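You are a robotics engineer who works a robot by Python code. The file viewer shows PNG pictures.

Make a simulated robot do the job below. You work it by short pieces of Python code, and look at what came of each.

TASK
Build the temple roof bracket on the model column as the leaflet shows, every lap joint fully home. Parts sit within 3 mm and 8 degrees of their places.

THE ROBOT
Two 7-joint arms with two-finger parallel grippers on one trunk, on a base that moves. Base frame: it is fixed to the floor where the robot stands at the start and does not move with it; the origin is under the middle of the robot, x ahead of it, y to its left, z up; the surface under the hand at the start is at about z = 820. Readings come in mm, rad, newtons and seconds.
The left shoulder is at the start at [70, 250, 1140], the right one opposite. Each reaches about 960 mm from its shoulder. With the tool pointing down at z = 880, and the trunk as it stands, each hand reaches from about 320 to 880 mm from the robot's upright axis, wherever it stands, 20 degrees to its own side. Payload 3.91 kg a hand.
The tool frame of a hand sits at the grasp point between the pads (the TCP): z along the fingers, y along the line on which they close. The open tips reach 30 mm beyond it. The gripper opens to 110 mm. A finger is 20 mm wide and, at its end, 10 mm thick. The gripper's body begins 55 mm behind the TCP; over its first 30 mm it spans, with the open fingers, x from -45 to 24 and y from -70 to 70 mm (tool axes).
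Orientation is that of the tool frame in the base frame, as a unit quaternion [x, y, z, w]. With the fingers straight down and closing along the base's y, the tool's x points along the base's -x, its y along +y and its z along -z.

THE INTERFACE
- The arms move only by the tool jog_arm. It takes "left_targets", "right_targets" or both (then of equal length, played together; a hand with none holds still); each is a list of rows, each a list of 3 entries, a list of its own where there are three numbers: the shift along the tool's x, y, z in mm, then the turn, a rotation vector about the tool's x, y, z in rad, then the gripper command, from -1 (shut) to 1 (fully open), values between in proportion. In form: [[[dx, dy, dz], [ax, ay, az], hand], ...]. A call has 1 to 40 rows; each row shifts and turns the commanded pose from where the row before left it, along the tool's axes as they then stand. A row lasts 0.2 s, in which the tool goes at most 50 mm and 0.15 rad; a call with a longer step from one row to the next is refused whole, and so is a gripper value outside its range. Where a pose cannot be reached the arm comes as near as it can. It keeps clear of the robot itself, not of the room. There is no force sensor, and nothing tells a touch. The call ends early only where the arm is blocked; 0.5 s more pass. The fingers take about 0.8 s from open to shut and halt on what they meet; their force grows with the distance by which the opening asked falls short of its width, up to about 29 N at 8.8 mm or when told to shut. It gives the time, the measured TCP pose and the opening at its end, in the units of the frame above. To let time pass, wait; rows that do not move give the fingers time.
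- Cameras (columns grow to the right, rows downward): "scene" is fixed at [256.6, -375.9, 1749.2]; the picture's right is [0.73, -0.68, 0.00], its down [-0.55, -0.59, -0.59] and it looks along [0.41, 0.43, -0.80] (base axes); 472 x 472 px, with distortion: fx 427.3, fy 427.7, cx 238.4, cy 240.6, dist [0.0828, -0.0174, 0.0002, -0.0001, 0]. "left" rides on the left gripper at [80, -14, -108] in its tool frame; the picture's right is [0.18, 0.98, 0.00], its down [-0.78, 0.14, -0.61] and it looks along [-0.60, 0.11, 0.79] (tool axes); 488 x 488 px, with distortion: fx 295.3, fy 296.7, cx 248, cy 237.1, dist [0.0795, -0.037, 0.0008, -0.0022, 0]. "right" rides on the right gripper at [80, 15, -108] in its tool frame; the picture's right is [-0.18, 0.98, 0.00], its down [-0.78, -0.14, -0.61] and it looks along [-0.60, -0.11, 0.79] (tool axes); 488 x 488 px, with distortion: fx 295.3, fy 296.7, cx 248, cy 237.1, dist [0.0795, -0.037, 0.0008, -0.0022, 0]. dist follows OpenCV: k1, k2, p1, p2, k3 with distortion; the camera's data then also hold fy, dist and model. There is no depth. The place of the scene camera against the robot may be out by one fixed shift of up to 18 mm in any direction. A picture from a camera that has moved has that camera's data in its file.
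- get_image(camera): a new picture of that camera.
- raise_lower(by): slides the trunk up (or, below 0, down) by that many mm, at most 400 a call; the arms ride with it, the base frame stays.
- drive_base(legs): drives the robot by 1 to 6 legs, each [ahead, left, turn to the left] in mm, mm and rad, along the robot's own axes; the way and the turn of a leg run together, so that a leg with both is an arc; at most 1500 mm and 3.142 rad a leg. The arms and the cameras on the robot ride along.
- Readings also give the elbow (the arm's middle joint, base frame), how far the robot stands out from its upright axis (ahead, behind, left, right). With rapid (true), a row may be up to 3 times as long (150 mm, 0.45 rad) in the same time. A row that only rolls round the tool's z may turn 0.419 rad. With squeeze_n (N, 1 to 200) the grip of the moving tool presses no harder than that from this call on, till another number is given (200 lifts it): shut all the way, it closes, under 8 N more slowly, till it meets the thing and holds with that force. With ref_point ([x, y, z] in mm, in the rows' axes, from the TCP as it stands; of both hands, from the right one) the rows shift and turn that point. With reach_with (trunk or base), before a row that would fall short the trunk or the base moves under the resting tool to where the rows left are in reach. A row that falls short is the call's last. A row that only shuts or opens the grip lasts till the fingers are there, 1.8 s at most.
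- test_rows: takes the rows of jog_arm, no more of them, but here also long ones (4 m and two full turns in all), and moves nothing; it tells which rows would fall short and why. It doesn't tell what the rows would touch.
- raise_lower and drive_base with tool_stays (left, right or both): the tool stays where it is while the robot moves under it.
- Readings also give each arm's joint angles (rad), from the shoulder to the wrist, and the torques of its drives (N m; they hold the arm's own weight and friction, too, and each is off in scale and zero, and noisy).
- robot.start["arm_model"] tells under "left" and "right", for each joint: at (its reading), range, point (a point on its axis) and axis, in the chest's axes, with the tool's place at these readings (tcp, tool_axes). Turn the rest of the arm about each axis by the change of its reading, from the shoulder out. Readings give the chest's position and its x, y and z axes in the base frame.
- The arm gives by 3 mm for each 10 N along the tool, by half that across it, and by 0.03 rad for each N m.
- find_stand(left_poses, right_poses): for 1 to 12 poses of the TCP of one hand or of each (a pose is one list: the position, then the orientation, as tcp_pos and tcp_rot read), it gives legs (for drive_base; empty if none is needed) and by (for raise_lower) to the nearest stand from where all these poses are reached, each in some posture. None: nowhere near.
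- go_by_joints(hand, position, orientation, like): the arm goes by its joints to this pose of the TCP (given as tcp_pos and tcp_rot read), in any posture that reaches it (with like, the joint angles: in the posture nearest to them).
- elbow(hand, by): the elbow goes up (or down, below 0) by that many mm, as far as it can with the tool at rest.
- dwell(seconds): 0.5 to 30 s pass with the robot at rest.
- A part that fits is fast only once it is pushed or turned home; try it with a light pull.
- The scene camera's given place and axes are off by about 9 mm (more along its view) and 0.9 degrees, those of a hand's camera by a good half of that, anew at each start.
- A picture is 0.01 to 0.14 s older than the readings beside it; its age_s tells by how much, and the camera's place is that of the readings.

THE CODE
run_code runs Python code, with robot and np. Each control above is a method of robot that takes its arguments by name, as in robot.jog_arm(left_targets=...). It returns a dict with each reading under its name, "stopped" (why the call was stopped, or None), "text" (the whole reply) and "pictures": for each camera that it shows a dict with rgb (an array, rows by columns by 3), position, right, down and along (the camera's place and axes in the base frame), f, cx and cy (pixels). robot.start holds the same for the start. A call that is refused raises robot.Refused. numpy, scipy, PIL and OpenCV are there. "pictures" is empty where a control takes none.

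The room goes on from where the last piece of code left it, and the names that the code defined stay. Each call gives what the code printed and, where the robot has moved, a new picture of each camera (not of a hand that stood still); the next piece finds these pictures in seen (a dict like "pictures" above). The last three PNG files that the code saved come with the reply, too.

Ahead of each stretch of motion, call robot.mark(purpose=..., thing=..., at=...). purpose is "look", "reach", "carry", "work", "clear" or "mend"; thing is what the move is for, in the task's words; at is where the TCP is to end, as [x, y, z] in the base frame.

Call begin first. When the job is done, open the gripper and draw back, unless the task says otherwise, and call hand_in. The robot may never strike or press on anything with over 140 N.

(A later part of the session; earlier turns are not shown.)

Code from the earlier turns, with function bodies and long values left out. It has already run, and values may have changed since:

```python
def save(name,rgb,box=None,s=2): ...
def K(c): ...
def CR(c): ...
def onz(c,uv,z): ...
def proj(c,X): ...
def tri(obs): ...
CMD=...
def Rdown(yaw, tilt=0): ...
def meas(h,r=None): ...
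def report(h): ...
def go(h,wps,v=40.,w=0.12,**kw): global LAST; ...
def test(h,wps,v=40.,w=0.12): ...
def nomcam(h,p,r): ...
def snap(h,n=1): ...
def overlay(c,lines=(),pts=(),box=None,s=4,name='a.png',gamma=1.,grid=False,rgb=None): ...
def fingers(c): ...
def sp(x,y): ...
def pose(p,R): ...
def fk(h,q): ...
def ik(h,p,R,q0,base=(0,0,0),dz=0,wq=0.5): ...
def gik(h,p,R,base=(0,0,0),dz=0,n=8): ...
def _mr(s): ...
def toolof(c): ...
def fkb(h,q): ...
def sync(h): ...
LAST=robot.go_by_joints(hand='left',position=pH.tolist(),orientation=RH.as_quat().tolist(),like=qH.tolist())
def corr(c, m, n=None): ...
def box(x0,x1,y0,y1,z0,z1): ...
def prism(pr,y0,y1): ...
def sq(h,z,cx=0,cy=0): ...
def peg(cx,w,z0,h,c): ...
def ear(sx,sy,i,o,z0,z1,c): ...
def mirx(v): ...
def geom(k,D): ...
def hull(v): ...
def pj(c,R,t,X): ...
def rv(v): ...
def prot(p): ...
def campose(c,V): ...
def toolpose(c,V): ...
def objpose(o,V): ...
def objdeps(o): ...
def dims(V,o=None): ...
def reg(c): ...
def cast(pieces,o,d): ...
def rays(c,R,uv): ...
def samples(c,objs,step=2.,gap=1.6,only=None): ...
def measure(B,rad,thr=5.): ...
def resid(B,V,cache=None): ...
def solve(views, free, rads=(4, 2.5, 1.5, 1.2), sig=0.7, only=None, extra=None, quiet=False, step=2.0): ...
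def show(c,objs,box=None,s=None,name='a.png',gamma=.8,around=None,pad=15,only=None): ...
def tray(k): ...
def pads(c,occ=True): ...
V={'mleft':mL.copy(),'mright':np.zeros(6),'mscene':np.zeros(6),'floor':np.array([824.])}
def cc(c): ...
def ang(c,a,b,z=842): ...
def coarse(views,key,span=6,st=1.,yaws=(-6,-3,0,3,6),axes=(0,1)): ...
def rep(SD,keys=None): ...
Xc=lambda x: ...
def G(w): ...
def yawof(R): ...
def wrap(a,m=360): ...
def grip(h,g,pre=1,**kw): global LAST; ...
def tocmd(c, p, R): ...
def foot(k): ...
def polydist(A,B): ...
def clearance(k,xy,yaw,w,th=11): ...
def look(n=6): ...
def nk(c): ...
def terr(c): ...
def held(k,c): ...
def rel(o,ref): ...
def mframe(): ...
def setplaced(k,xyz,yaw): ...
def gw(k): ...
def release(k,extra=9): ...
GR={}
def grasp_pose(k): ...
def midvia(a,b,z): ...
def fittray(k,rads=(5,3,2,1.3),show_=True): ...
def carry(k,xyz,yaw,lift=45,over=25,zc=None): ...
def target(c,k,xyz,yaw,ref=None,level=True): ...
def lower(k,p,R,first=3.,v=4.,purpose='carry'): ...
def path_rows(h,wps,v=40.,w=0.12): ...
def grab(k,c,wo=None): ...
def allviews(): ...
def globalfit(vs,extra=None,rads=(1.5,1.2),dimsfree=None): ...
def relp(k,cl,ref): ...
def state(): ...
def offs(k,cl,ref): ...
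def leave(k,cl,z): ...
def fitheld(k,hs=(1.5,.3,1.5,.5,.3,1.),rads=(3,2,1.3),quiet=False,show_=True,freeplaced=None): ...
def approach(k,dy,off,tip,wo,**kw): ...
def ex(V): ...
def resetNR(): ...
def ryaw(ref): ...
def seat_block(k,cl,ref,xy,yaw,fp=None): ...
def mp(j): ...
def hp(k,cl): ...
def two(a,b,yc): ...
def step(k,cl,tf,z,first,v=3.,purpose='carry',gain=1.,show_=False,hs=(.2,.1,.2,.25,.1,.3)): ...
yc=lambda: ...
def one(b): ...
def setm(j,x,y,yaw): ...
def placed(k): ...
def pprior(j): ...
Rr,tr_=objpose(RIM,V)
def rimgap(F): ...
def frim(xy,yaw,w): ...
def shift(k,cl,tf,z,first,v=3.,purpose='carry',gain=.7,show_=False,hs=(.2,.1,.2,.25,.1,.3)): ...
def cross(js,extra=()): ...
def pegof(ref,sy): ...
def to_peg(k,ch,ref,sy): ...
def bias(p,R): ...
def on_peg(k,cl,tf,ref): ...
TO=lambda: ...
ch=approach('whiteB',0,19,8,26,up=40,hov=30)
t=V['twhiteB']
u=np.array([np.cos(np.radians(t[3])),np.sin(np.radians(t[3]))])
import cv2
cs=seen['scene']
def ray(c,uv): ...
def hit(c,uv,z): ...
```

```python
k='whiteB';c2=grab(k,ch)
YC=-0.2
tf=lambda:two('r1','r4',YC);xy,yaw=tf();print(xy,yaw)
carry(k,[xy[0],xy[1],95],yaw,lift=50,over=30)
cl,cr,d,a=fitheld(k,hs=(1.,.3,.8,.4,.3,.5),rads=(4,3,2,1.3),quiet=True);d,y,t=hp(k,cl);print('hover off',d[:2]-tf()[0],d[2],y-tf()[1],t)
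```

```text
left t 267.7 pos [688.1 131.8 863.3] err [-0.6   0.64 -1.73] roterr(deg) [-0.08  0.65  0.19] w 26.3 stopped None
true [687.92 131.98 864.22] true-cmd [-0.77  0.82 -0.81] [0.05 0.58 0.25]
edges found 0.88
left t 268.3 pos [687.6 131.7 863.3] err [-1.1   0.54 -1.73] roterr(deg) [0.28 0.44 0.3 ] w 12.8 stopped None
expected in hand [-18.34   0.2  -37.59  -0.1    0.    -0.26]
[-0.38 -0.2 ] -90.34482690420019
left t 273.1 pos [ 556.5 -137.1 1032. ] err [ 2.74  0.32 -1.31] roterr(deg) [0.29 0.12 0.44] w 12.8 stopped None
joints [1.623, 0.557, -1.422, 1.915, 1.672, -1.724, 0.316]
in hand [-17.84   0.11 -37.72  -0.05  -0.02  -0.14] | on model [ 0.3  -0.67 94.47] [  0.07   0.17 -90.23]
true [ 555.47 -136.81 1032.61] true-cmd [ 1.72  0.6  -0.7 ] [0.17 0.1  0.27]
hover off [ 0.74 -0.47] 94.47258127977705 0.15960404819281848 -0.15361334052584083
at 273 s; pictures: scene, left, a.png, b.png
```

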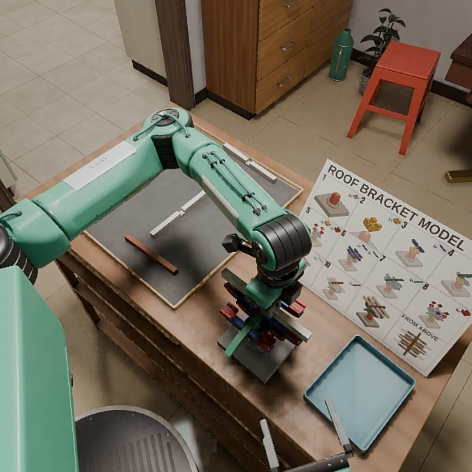

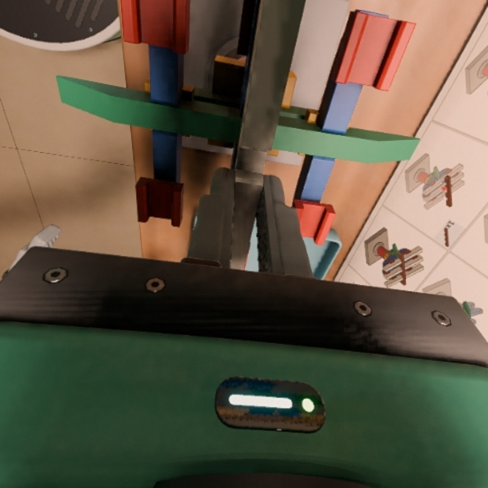

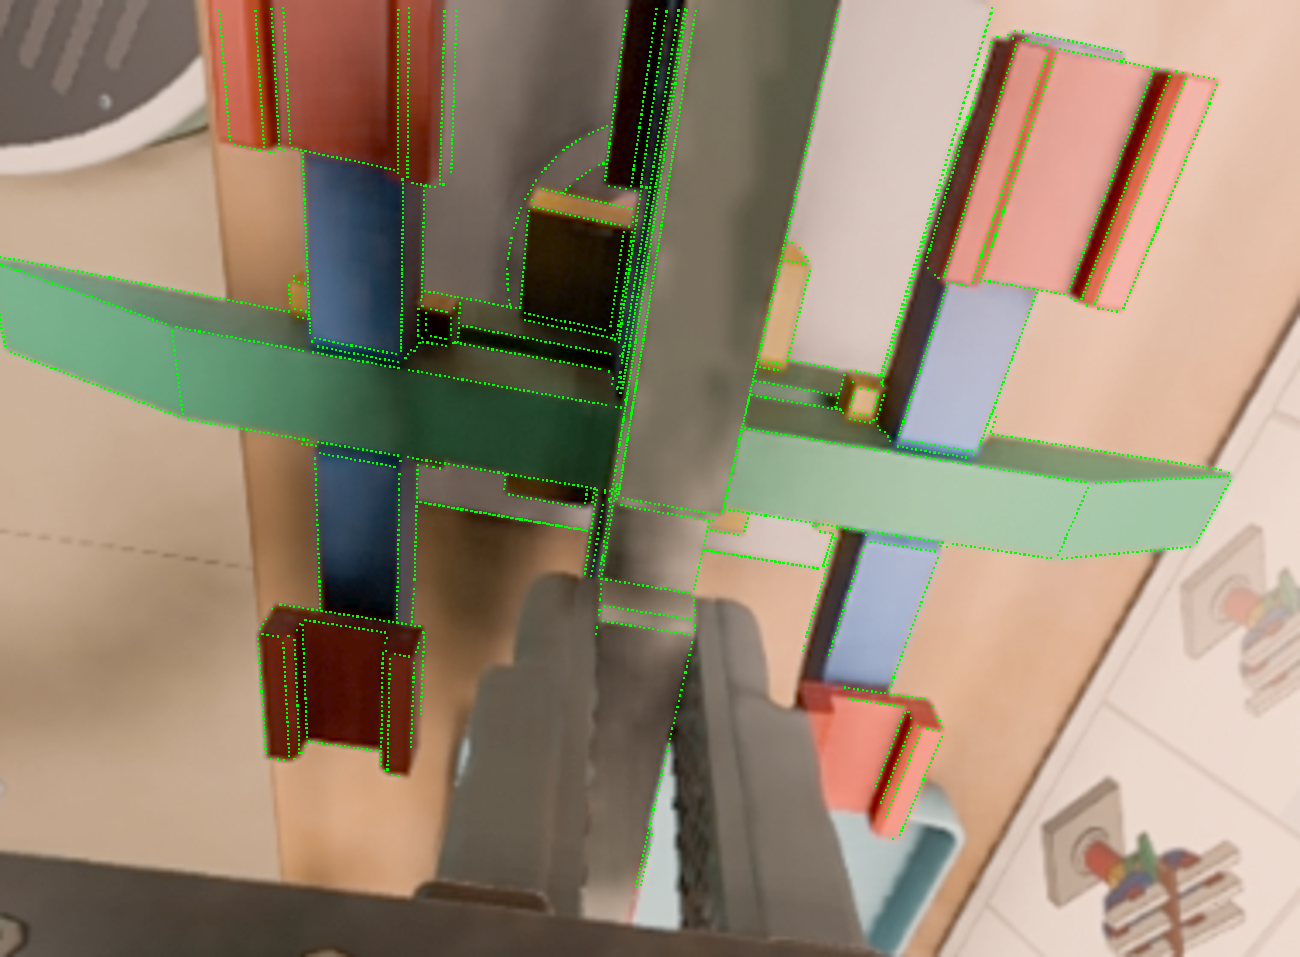

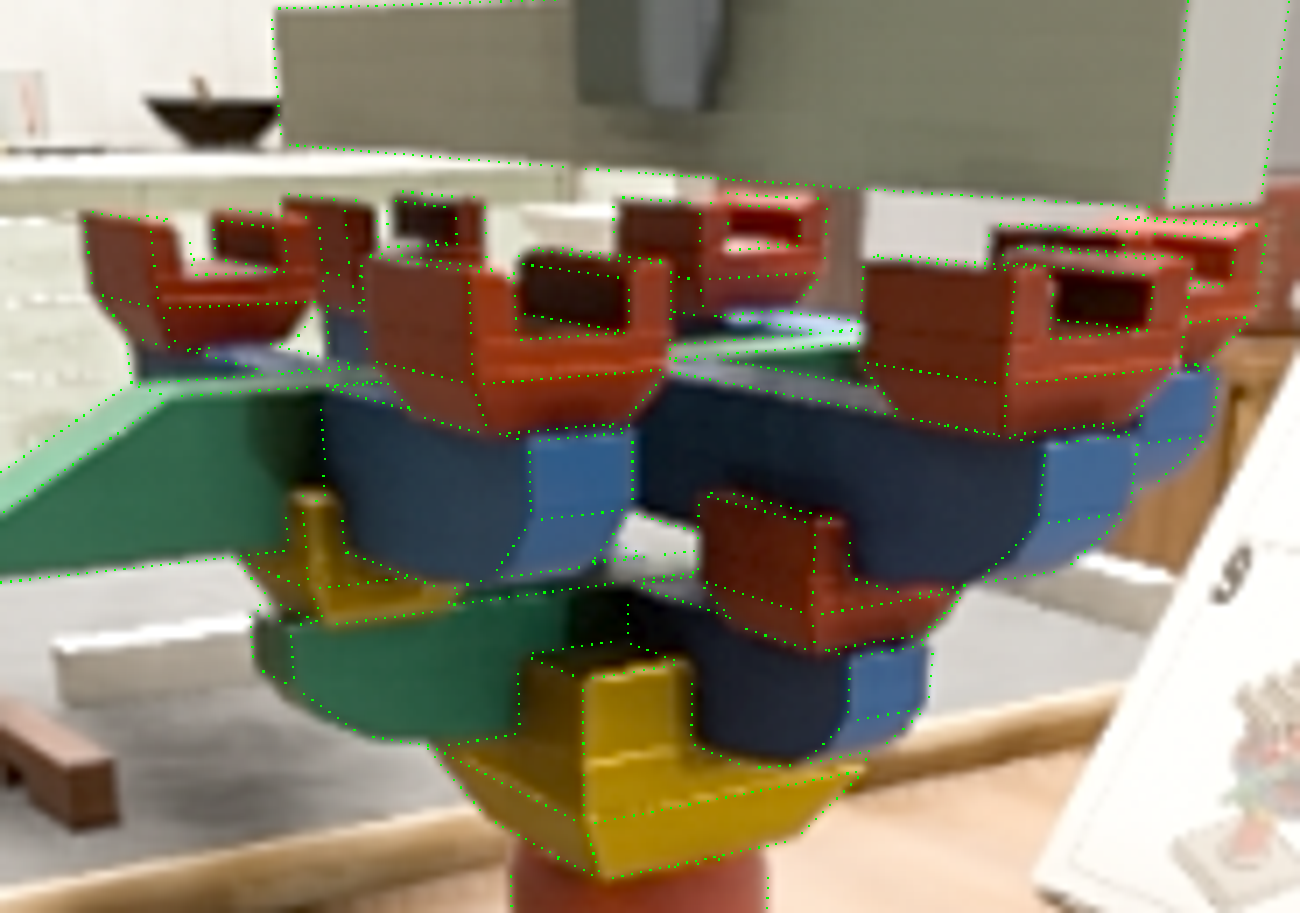

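```python
cl,e,z=shift(k,cl,tf,88.8,2.5,gain=.6,show_=True,hs=(.3,.1,.3,.2,.1,.3))
print(mp('r1'),mp('r4'))
```

```text
left t 274.0 pos [ 555.2 -136.9 1025.4] err [ 1.91  0.28 -2.24] roterr(deg) [0.29 0.12 0.44] w 12.8 stopped None
in hand [-17.86   0.1  -37.7   -0.07  -0.03  -0.11] | on model [-0.37 -0.82 88.95] [  0.08   0.3  -90.23]
true [ 554.88 -137.09 1027.05] true-cmd [ 1.6   0.09 -0.58] [0.23 0.17 0.29]
>> whiteB off [ 0.15 -0.62] yaw off 0.2 z 88.95 pitch -0.24
[ 0.09 82.16 71.05] [ -1.12 -82.27  71.18]
at 274 s; pictures: scene, left, a.png, b.png
```

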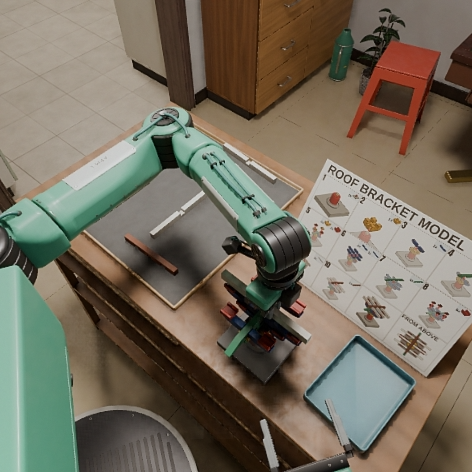

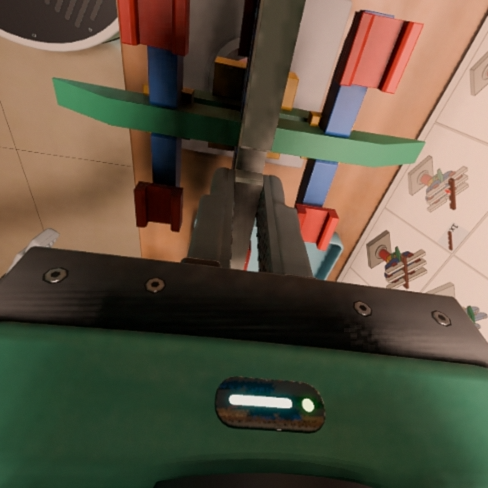

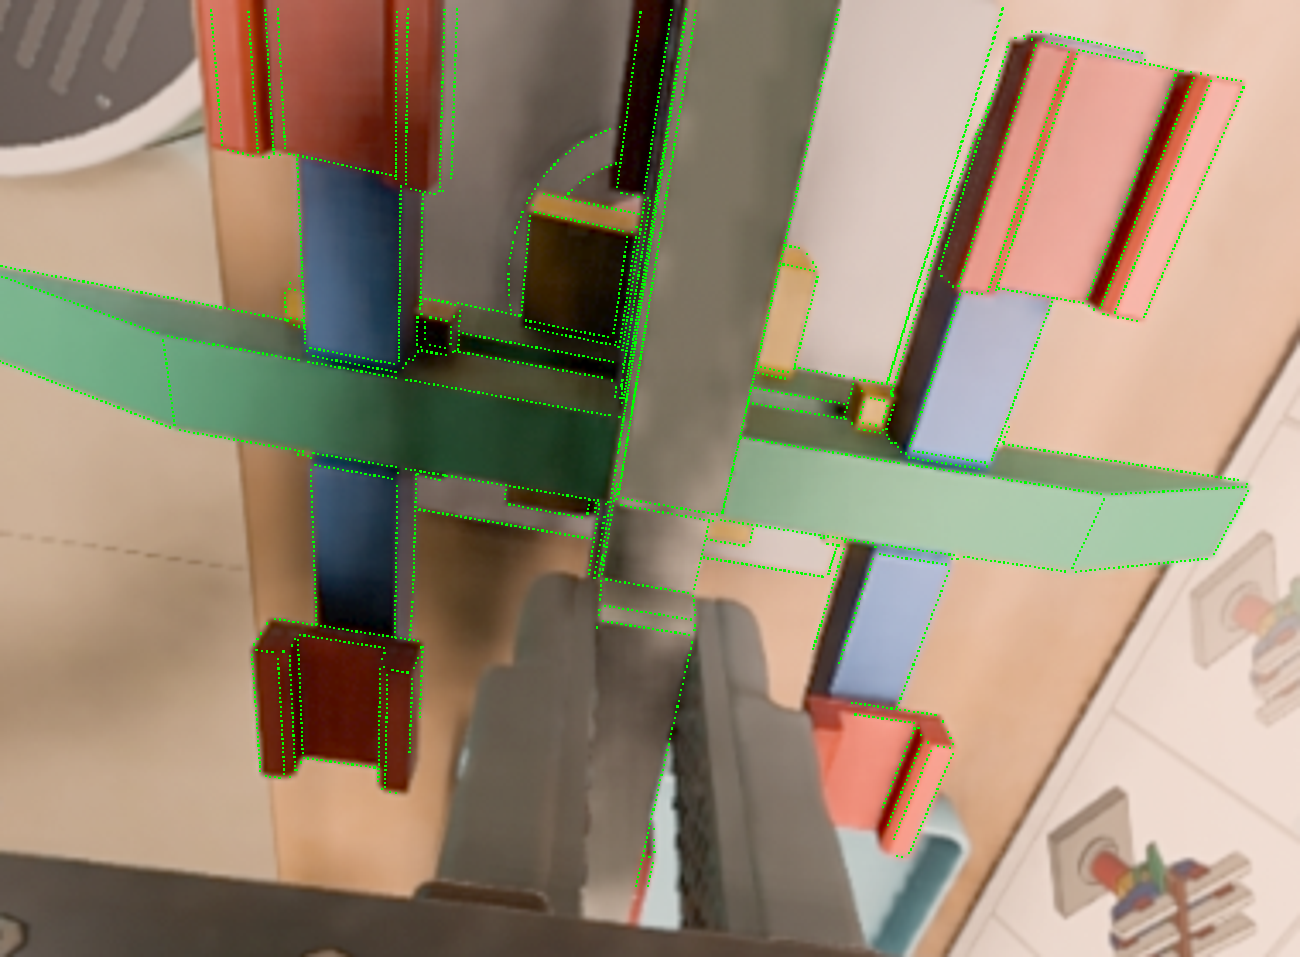

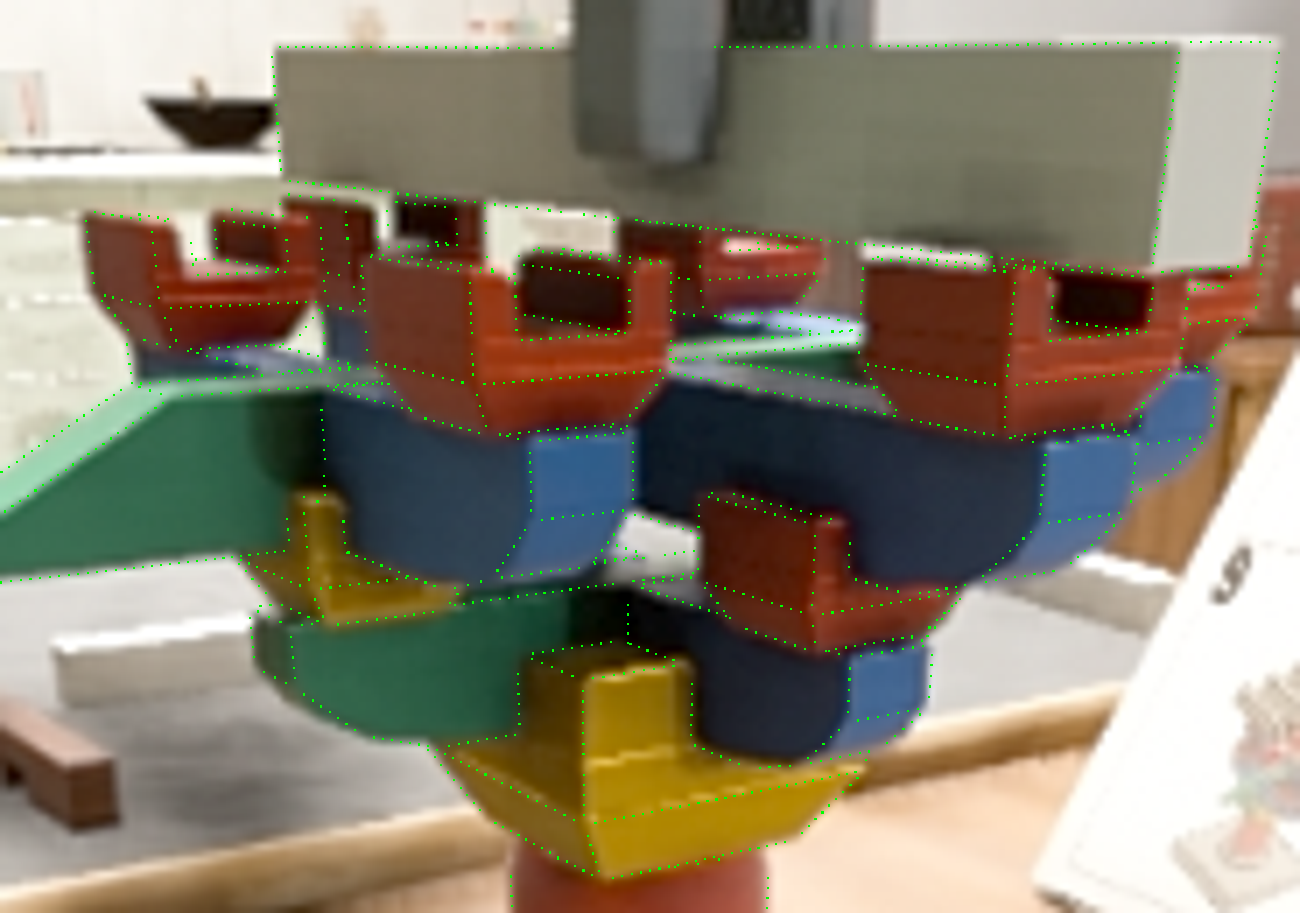

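```python
cl,e,z=shift(k,cl,tf,81.4,.8,v=2.5,gain=.7,show_=True,hs=(.3,.1,.3,.2,.1,.3))
print(mp('r1'),mp('r4'))
```

```text
left t 275.3 pos [ 555.  -136.7 1019.2] err [ 1.86  0.06 -0.88] roterr(deg) [0.29 0.12 0.44] w 12.8 stopped None
in hand [-17.87   0.09 -37.67  -0.05  -0.04  -0.13] | on model [-0.67 -0.13 81.9 ] [  0.09   0.29 -90.22]
true [ 554.51 -136.46 1019.96] true-cmd [ 1.37  0.3  -0.13] [0.26 0.15 0.27]
>> whiteB off [-0.24  0.07] yaw off 0.16 z 81.9 pitch -0.24
[ 0.12 82.14 71.04] [ -0.97 -82.34  71.06]
at 275 s; pictures: scene, left, a.png, b.png
```

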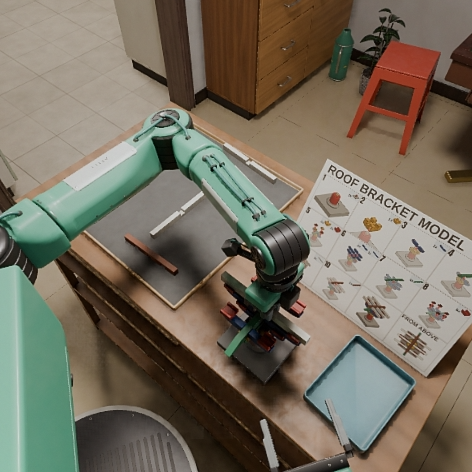

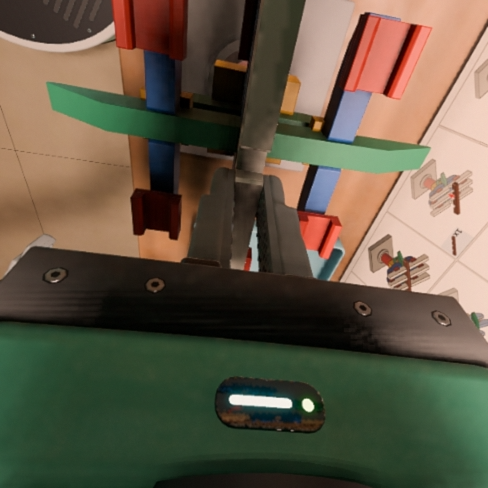

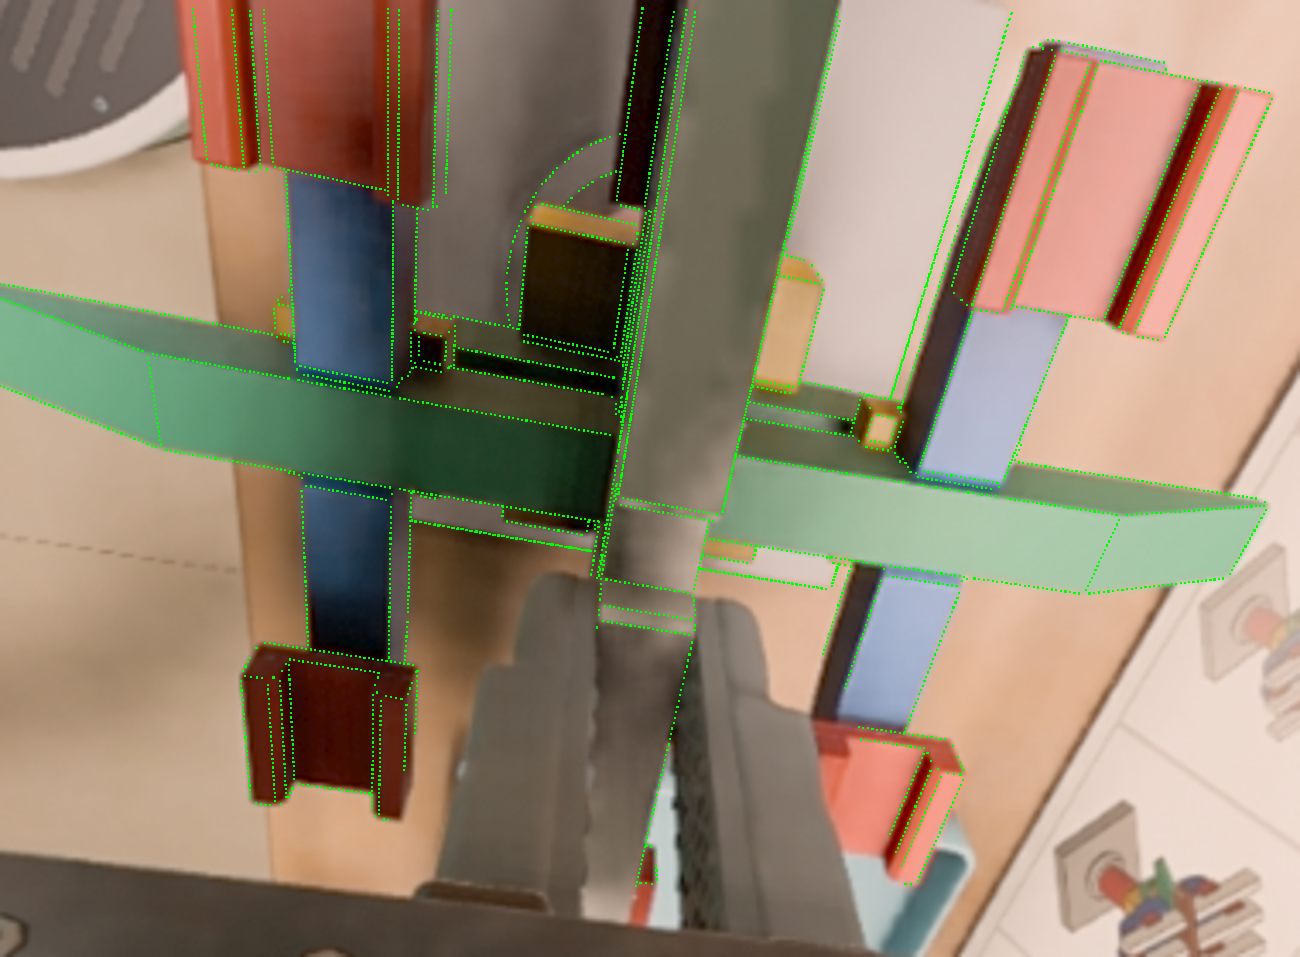

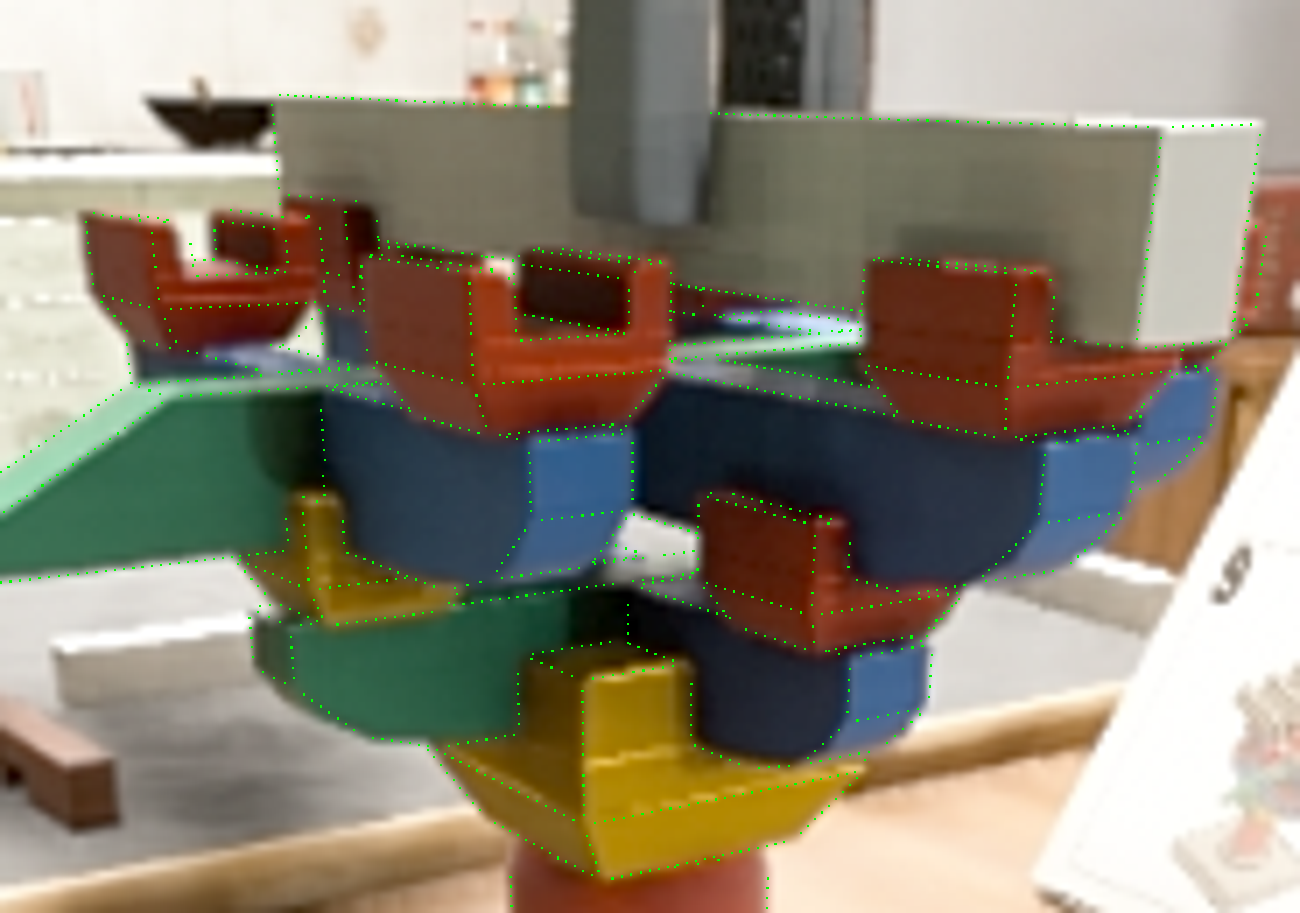

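```python
leave(k,cl,81.05);release(k,9)
GR['whiteC']=dict(dy=0,off=19,tip=14,wo=26);pg,Rg,yaw=grasp_pose('whiteC');print(pg,yaw)
p0,R0=CMD['left'][:2]
def row(p0,R0,p,R,g): return [R0.inv().apply(p-p0).tolist(),(R0.inv()*R).as_rotvec().tolist(),g]
rows=[row(p0,R0,p0+[0,0,35],R0,0),row(p0+[0,0,35],R0,pg+[0,0,55],Rg,0),row(pg+[0,0,55],Rg,pg,Rg,0)]
print(robot.test_rows(left_targets=rows)['text'])
```

```text
left t 275.8 pos [ 555.  -137.2 1019.3] err [ 1.86 -0.44 -0.78] roterr(deg) [0.28 0.29 0.28] w 23.0 stopped None
[932.6  295.07 870.72] -88.12492556557328
every row is in reach
at 276 s; pictures: scene, left
```

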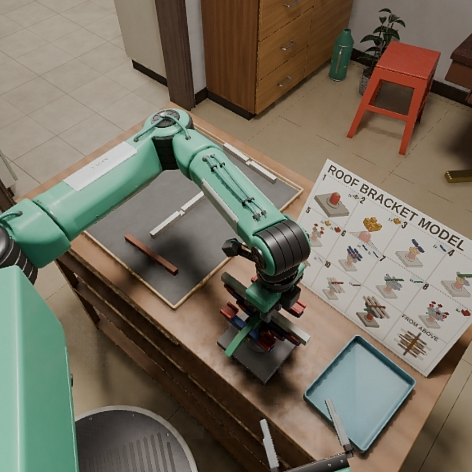

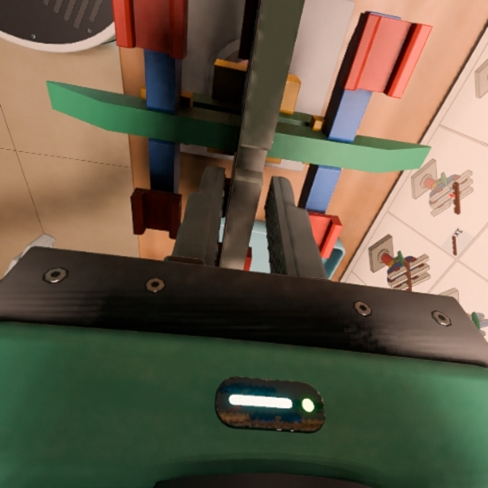

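```python
ch=approach('whiteC',0,19,14,26,up=38,hov=30)
t=V['twhiteC'];u=np.array([np.cos(np.radians(t[3])),np.sin(np.radians(t[3]))]);print(frim(t[:2]+19*u,t[3],26),rimgap(foot('whiteC')),V['floor'])
print(LAST['left_joint angles'])
```

```text
finger clearance [(np.float64(146.0), 'whiteA'), (np.float64(183.0), 'whiteA')] yaw -88.1
left t 280.4 pos [933.5 295.8 897.5] err [-0.    1.13 -3.22] roterr(deg) [0.32 0.27 0.22] w 25.9 stopped None
left 170  twhiteC:328/336,0.36 trim:142/240,0.54
true [933.7  295.51 899.58] true-cmd [ 0.2   0.84 -1.15] [0.22 0.17 0.13]
whiteC [932.58 314.14 -88.22] moved [ 0.6   0.08 -0.1 ]
[np.float64(24.2), np.float64(-11.7)] -3.5 [826.72]
[1.421, 0.942, -1.449, 0.792, 1.504, -1.51, -1.272]
at 280 s; pictures: scene, left, a.png
```

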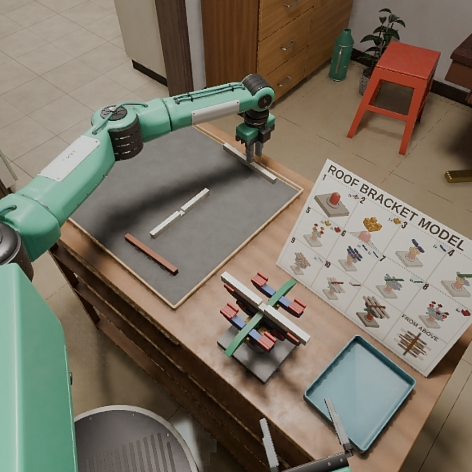

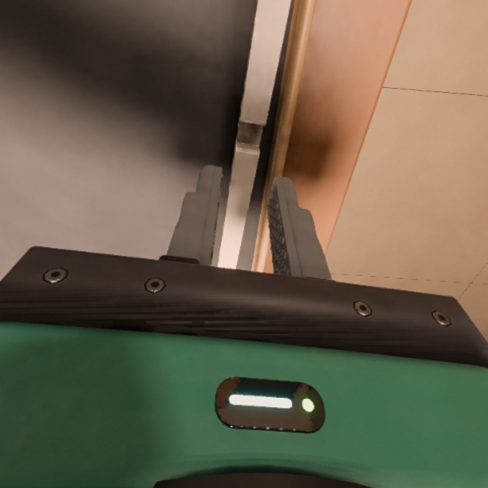

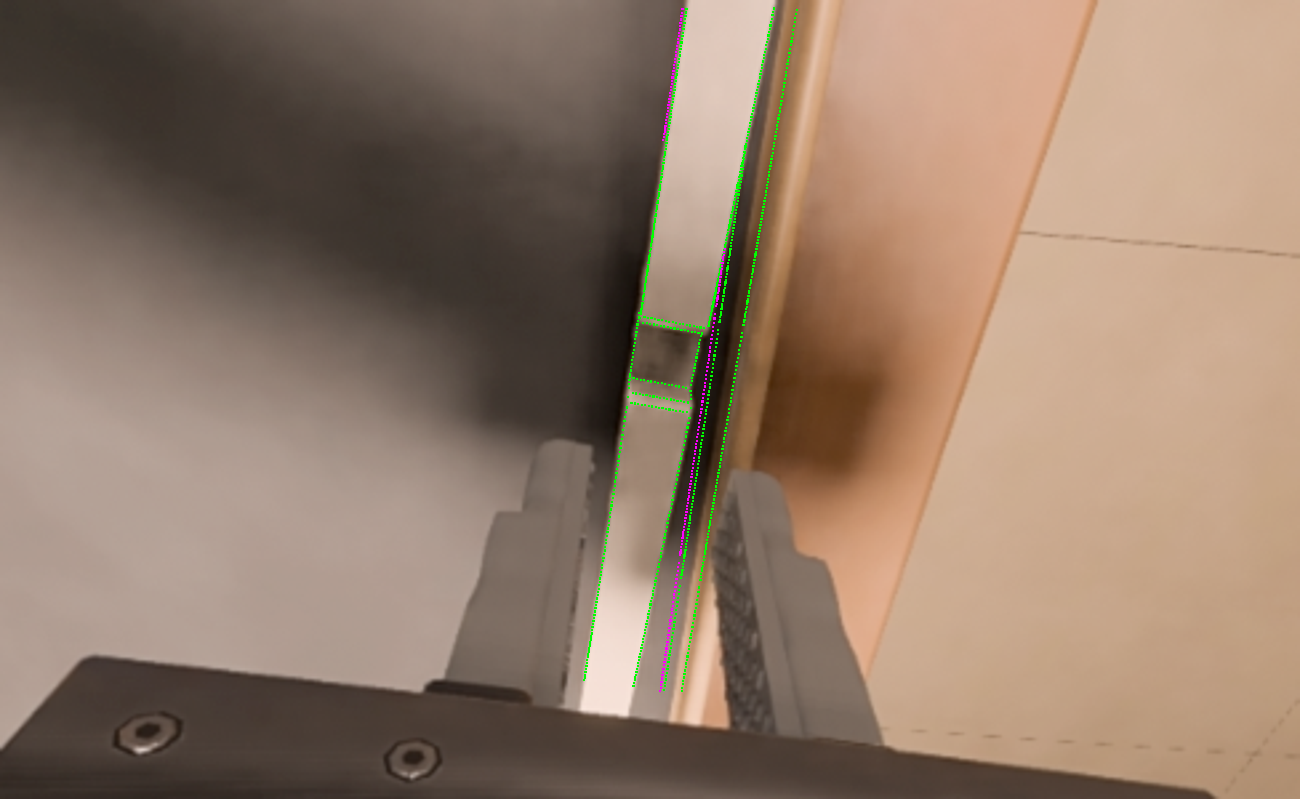

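```python
k='whiteC';GR[k]['tip']=13;c2=grab(k,ch)
tf=lambda:two('r3','r8',YC+.35);xy,yaw=tf();print(xy,yaw)
carry(k,[xy[0],xy[1],95],yaw,lift=55,over=32)
cl,cr,d,a=fitheld(k,hs=(1.,.3,.8,.4,.5,.7),rads=(4,3,2,1.3),quiet=True);d,y,t=hp(k,cl);print('hover off',d[:2]-tf()[0],d[2],y-tf()[1],t)
print(mp('whiteB'),V['pwhiteB'])
```

```text
left t 281.7 pos [932.7 295.1 868.5] err [-0.27  0.79 -2.37] roterr(deg) [0.14 0.08 0.14] w 25.8 stopped None
true [932.98 295.56 869.45] true-cmd [ 0.01  1.25 -1.43] [0.08 0.09 0.22]
edges found 0.92
left t 282.2 pos [932.7 295.1 868.4] err [-0.27  0.79 -2.47] roterr(deg) [0.14 0.08 0.14] w 12.9 stopped None
expected in hand [-18.69   0.2  -42.68  -0.1    0.     0.14]
[47.41  0.15] -89.57085531475832
left t 287.0 pos [ 602.5 -132.8 1036.8] err [ 0.97 -0.42 -1.73] roterr(deg) [0.11 0.38 0.15] w 12.9 stopped None
joints [1.616, 0.586, -1.422, 1.813, 1.651, -1.721, 0.194]
in hand [-18.48   0.08 -42.74  -0.15  -0.35  -0.07] | on model [46.9  -0.04 94.46] [ -0.69   0.17 -89.64]
true [ 602.18 -131.8  1037.79] true-cmd [ 0.65  0.58 -0.74] [0.01 0.24 0.19]
hover off [-0.12 -0.19] 94.46323715699111 -0.24669688278771673 0.32480194024438286
[-1.11 -0.3  81.14] [ 552.38 -118.64  981.65  -84.41   -0.12   -0.21]
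at 287 s; pictures: scene, left, a.png, b.png
```

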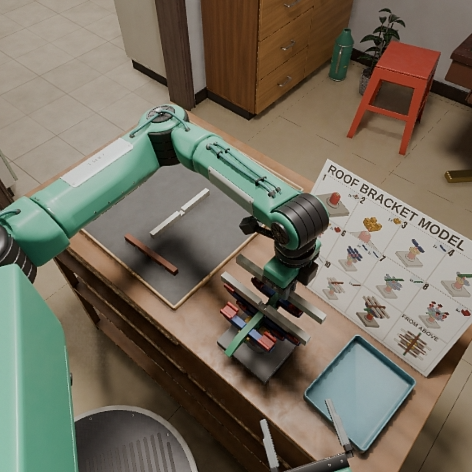

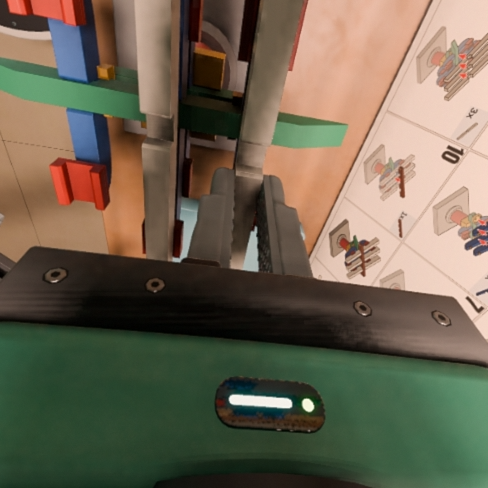

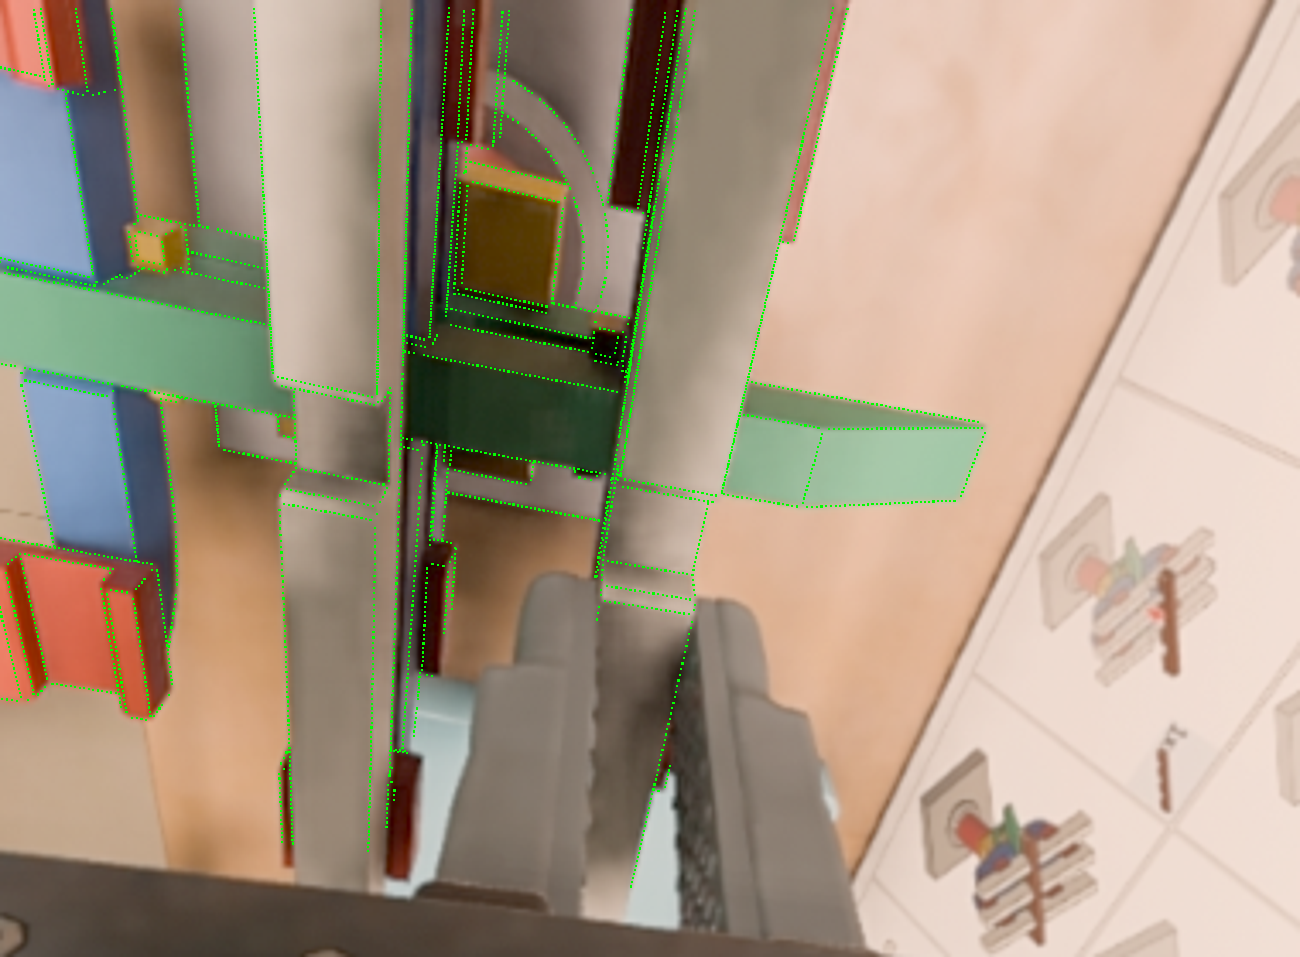

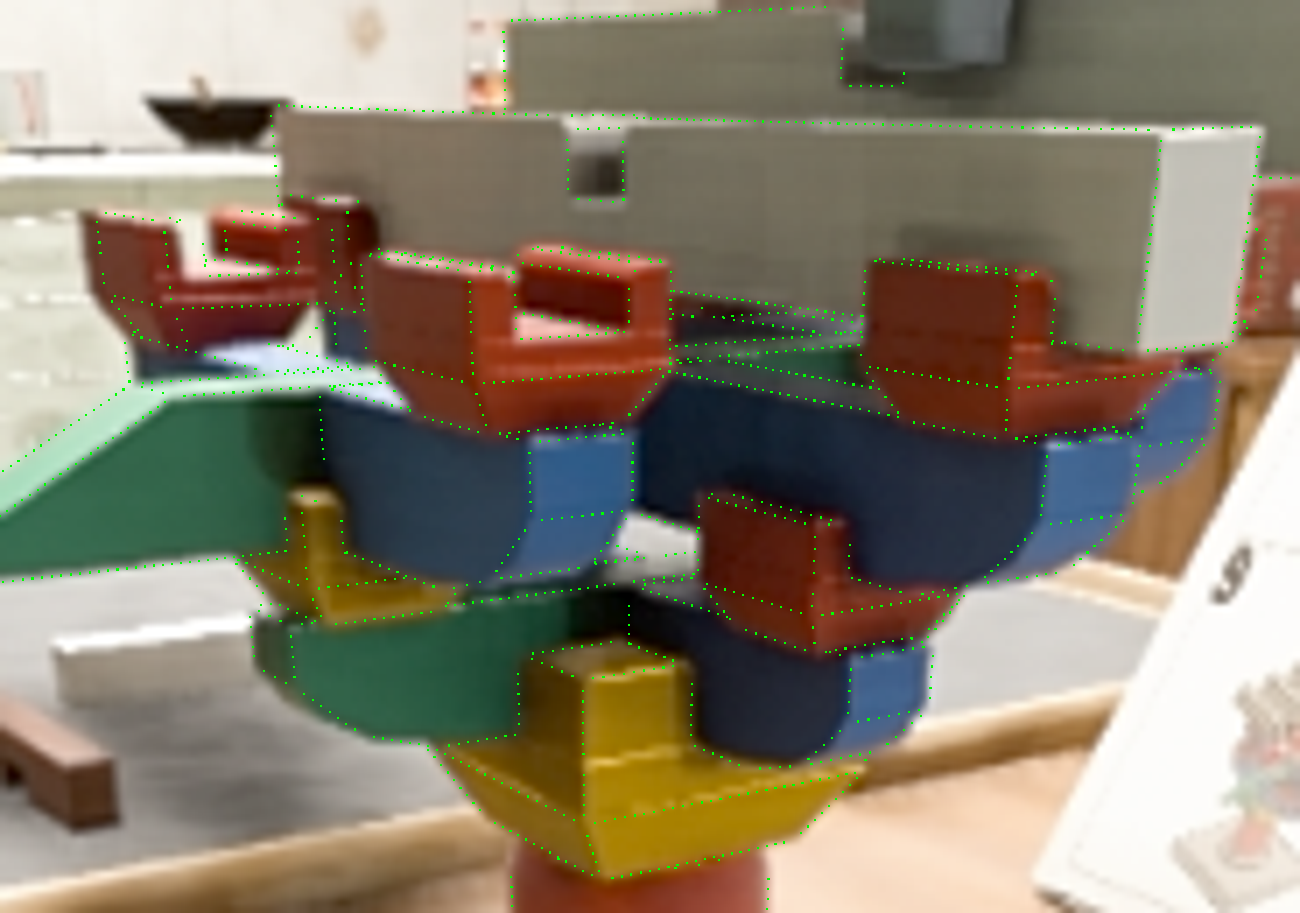

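```python
tf=lambda:two('r3','r8',mp('whiteB')[1]+.2)
cl,e,z=shift(k,cl,tf,88.8,2.5,gain=.6,show_=False,hs=(.3,.1,.3,.2,.1,.3))
print(mp('r3'),mp('r8'),mp('whiteB'))
assert abs(e[0])<.9
cl,e,z=shift(k,cl,tf,81.2,.8,v=2.5,gain=.6,show_=True,hs=(.3,.1,.3,.2,.1,.3))
print(mp('r3'),mp('r8'),mp('whiteB'))
```

```text
left t 288.1 pos [ 602.8 -132.4 1030.9] err [ 1.2   0.01 -1.97] roterr(deg) [0.11 0.38 0.15] w 12.9 stopped None
in hand [-18.49   0.07 -42.63  -0.12  -0.36  -0.17] | on model [46.94  0.28 89.34] [ -0.76   0.13 -89.58]
true [ 602.21 -131.51 1032.55] true-cmd [ 0.61  0.91 -0.31] [0.05 0.25 0.21]
>> whiteC off [0.03 0.39] yaw off -0.17 z 89.34 pitch 0.39
[46.42 48.25 70.98] [ 47.41 -48.14  71.01] [-1.19 -0.31 81.15]
left t 289.5 pos [ 603.  -132.2 1023.3] err [ 1.39  0.45 -1.42] roterr(deg) [0.11 0.38 0.15] w 12.9 stopped None
in hand [-18.55   0.07 -42.55  -0.07  -0.36  -0.11] | on model [47.01  0.51 81.4 ] [ -0.64   0.18 -89.45]
true [ 602.26 -131.37 1024.52] true-cmd [ 0.65  1.27 -0.2 ] [0.1  0.2  0.29]
>> whiteC off [0.1 0.7] yaw off -0.06 z 81.4 pitch 0.29
[46.4  48.38 70.98] [ 47.42 -48.12  71.02] [-1.46 -0.39 81.1 ]
at 290 s; pictures: scene, left, a.png, b.png
```

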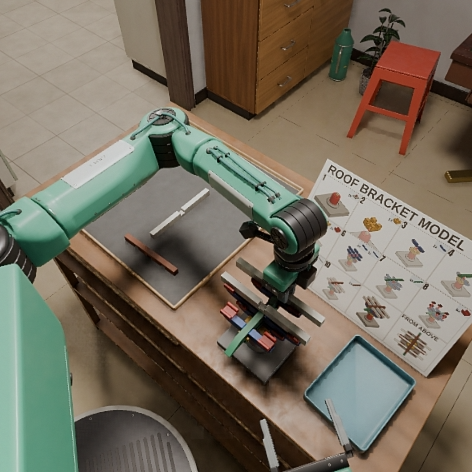

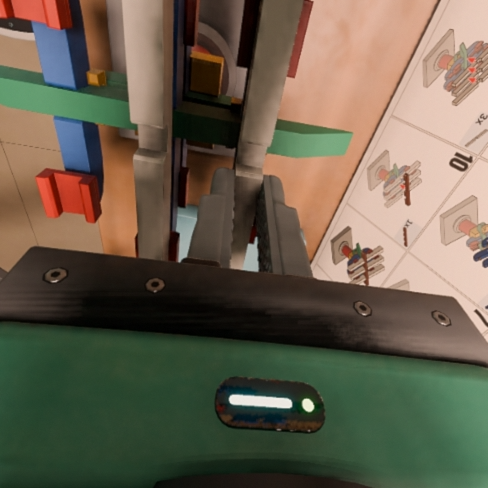

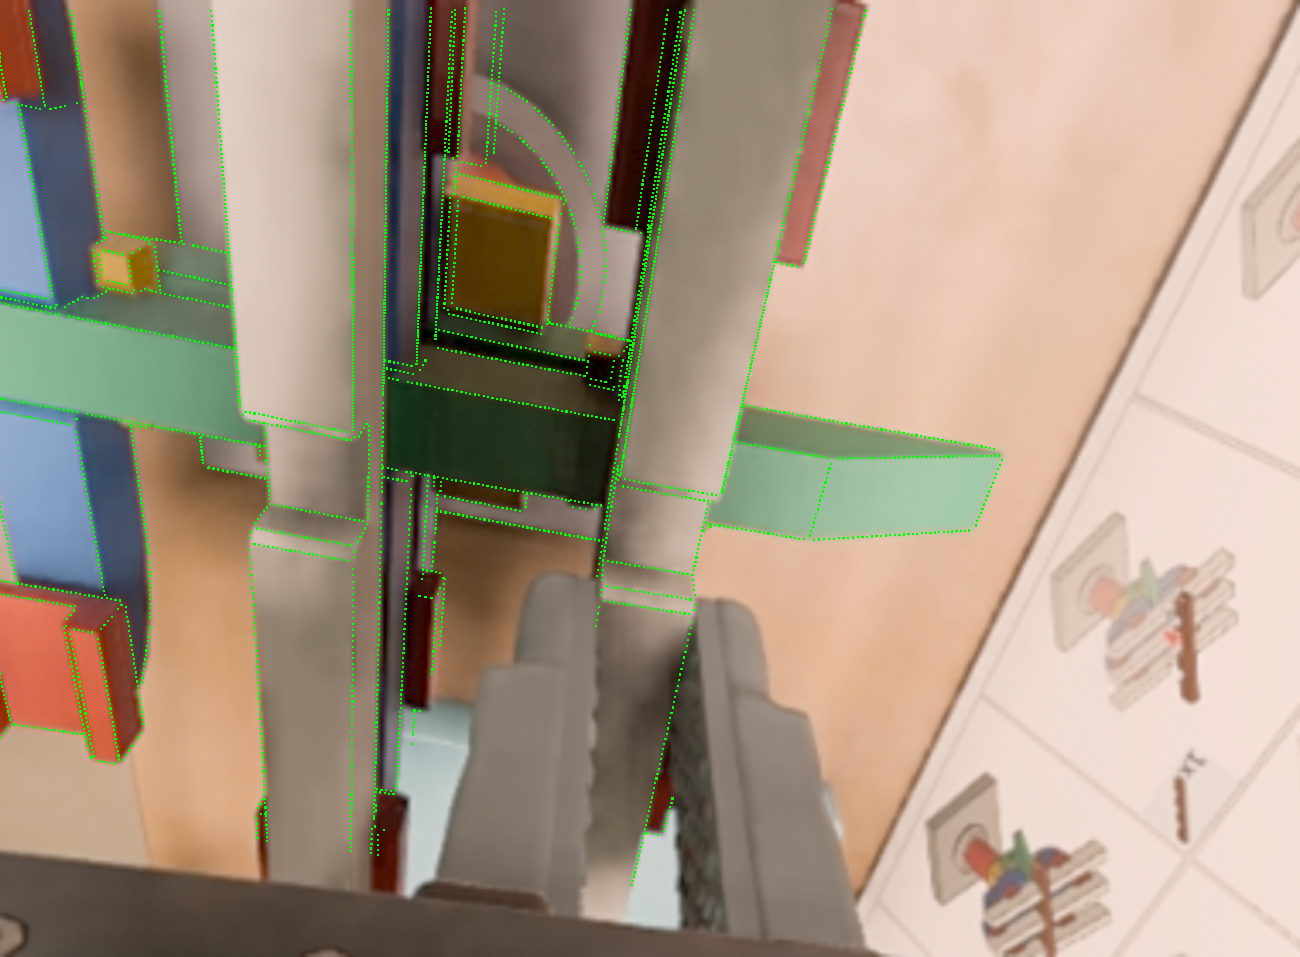

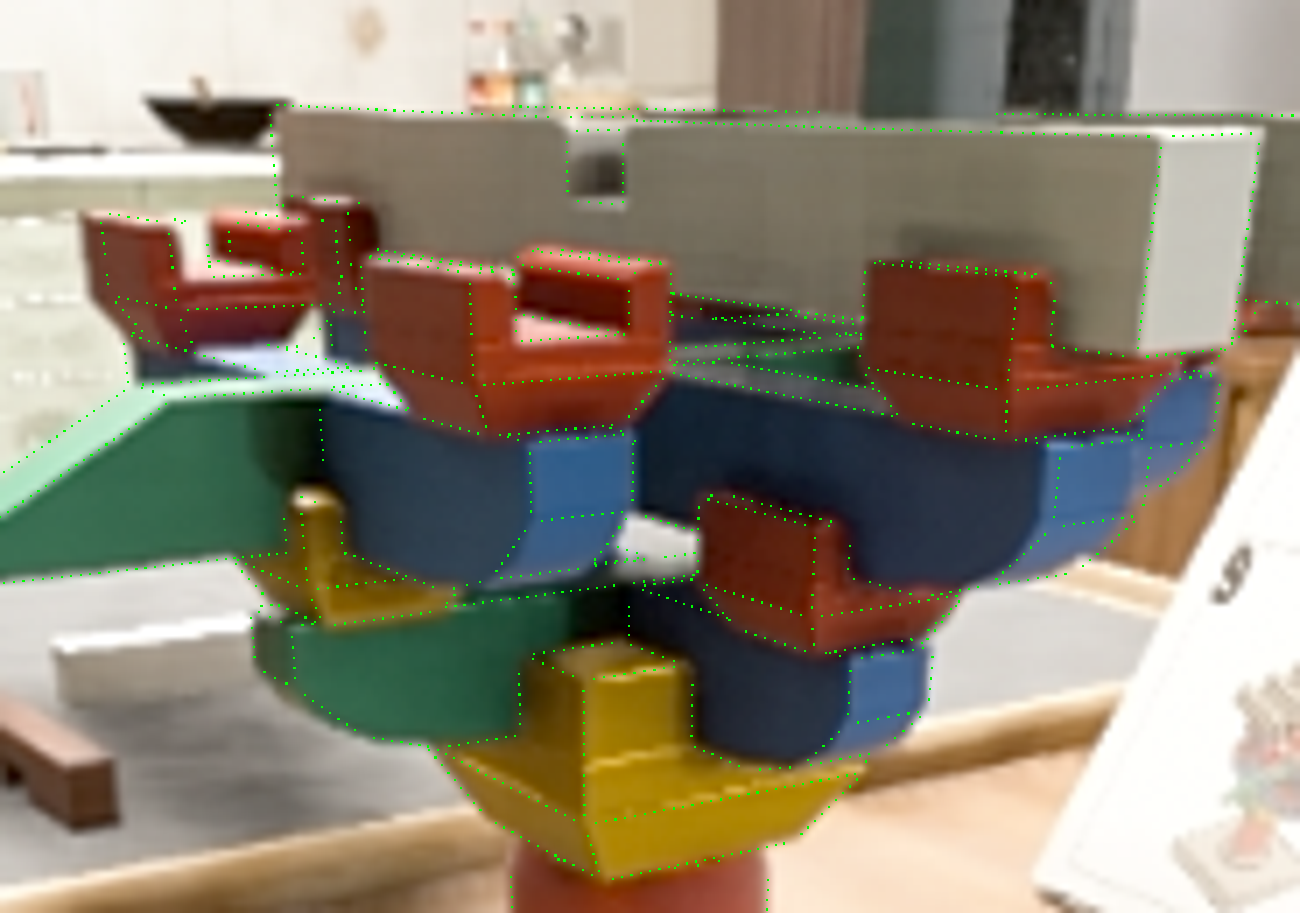

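```python
leave(k,cl,81.05);release(k,9)
ch=approach('whiteA',0,19,8,28,up=38,hov=30)
```

```text
left t 290.1 pos [ 604.4 -132.4 1022.3] err [ 2.79  0.25 -2.42] roterr(deg) [0.11 0.38 0.15] w 23.2 stopped None
finger clearance [(np.float64(151.3), 'brown'), (np.float64(152.8), 'brown')] yaw 6.4
left t 294.5 pos [673.  299.9 891.1] err [-1.06  0.36 -3.62] roterr(deg) [-0.24  0.2   0.25] w 27.7 stopped None
left 178  twhiteA:303/344,0.36
true [673.08 299.94 893.66] true-cmd [-0.98  0.4  -1.07] [-0.07  0.07  0.33]
whiteA [655.51 299.24   6.21] moved [ 1.23  1.44 -0.23]
at 295 s; pictures: scene, left, a.png
```

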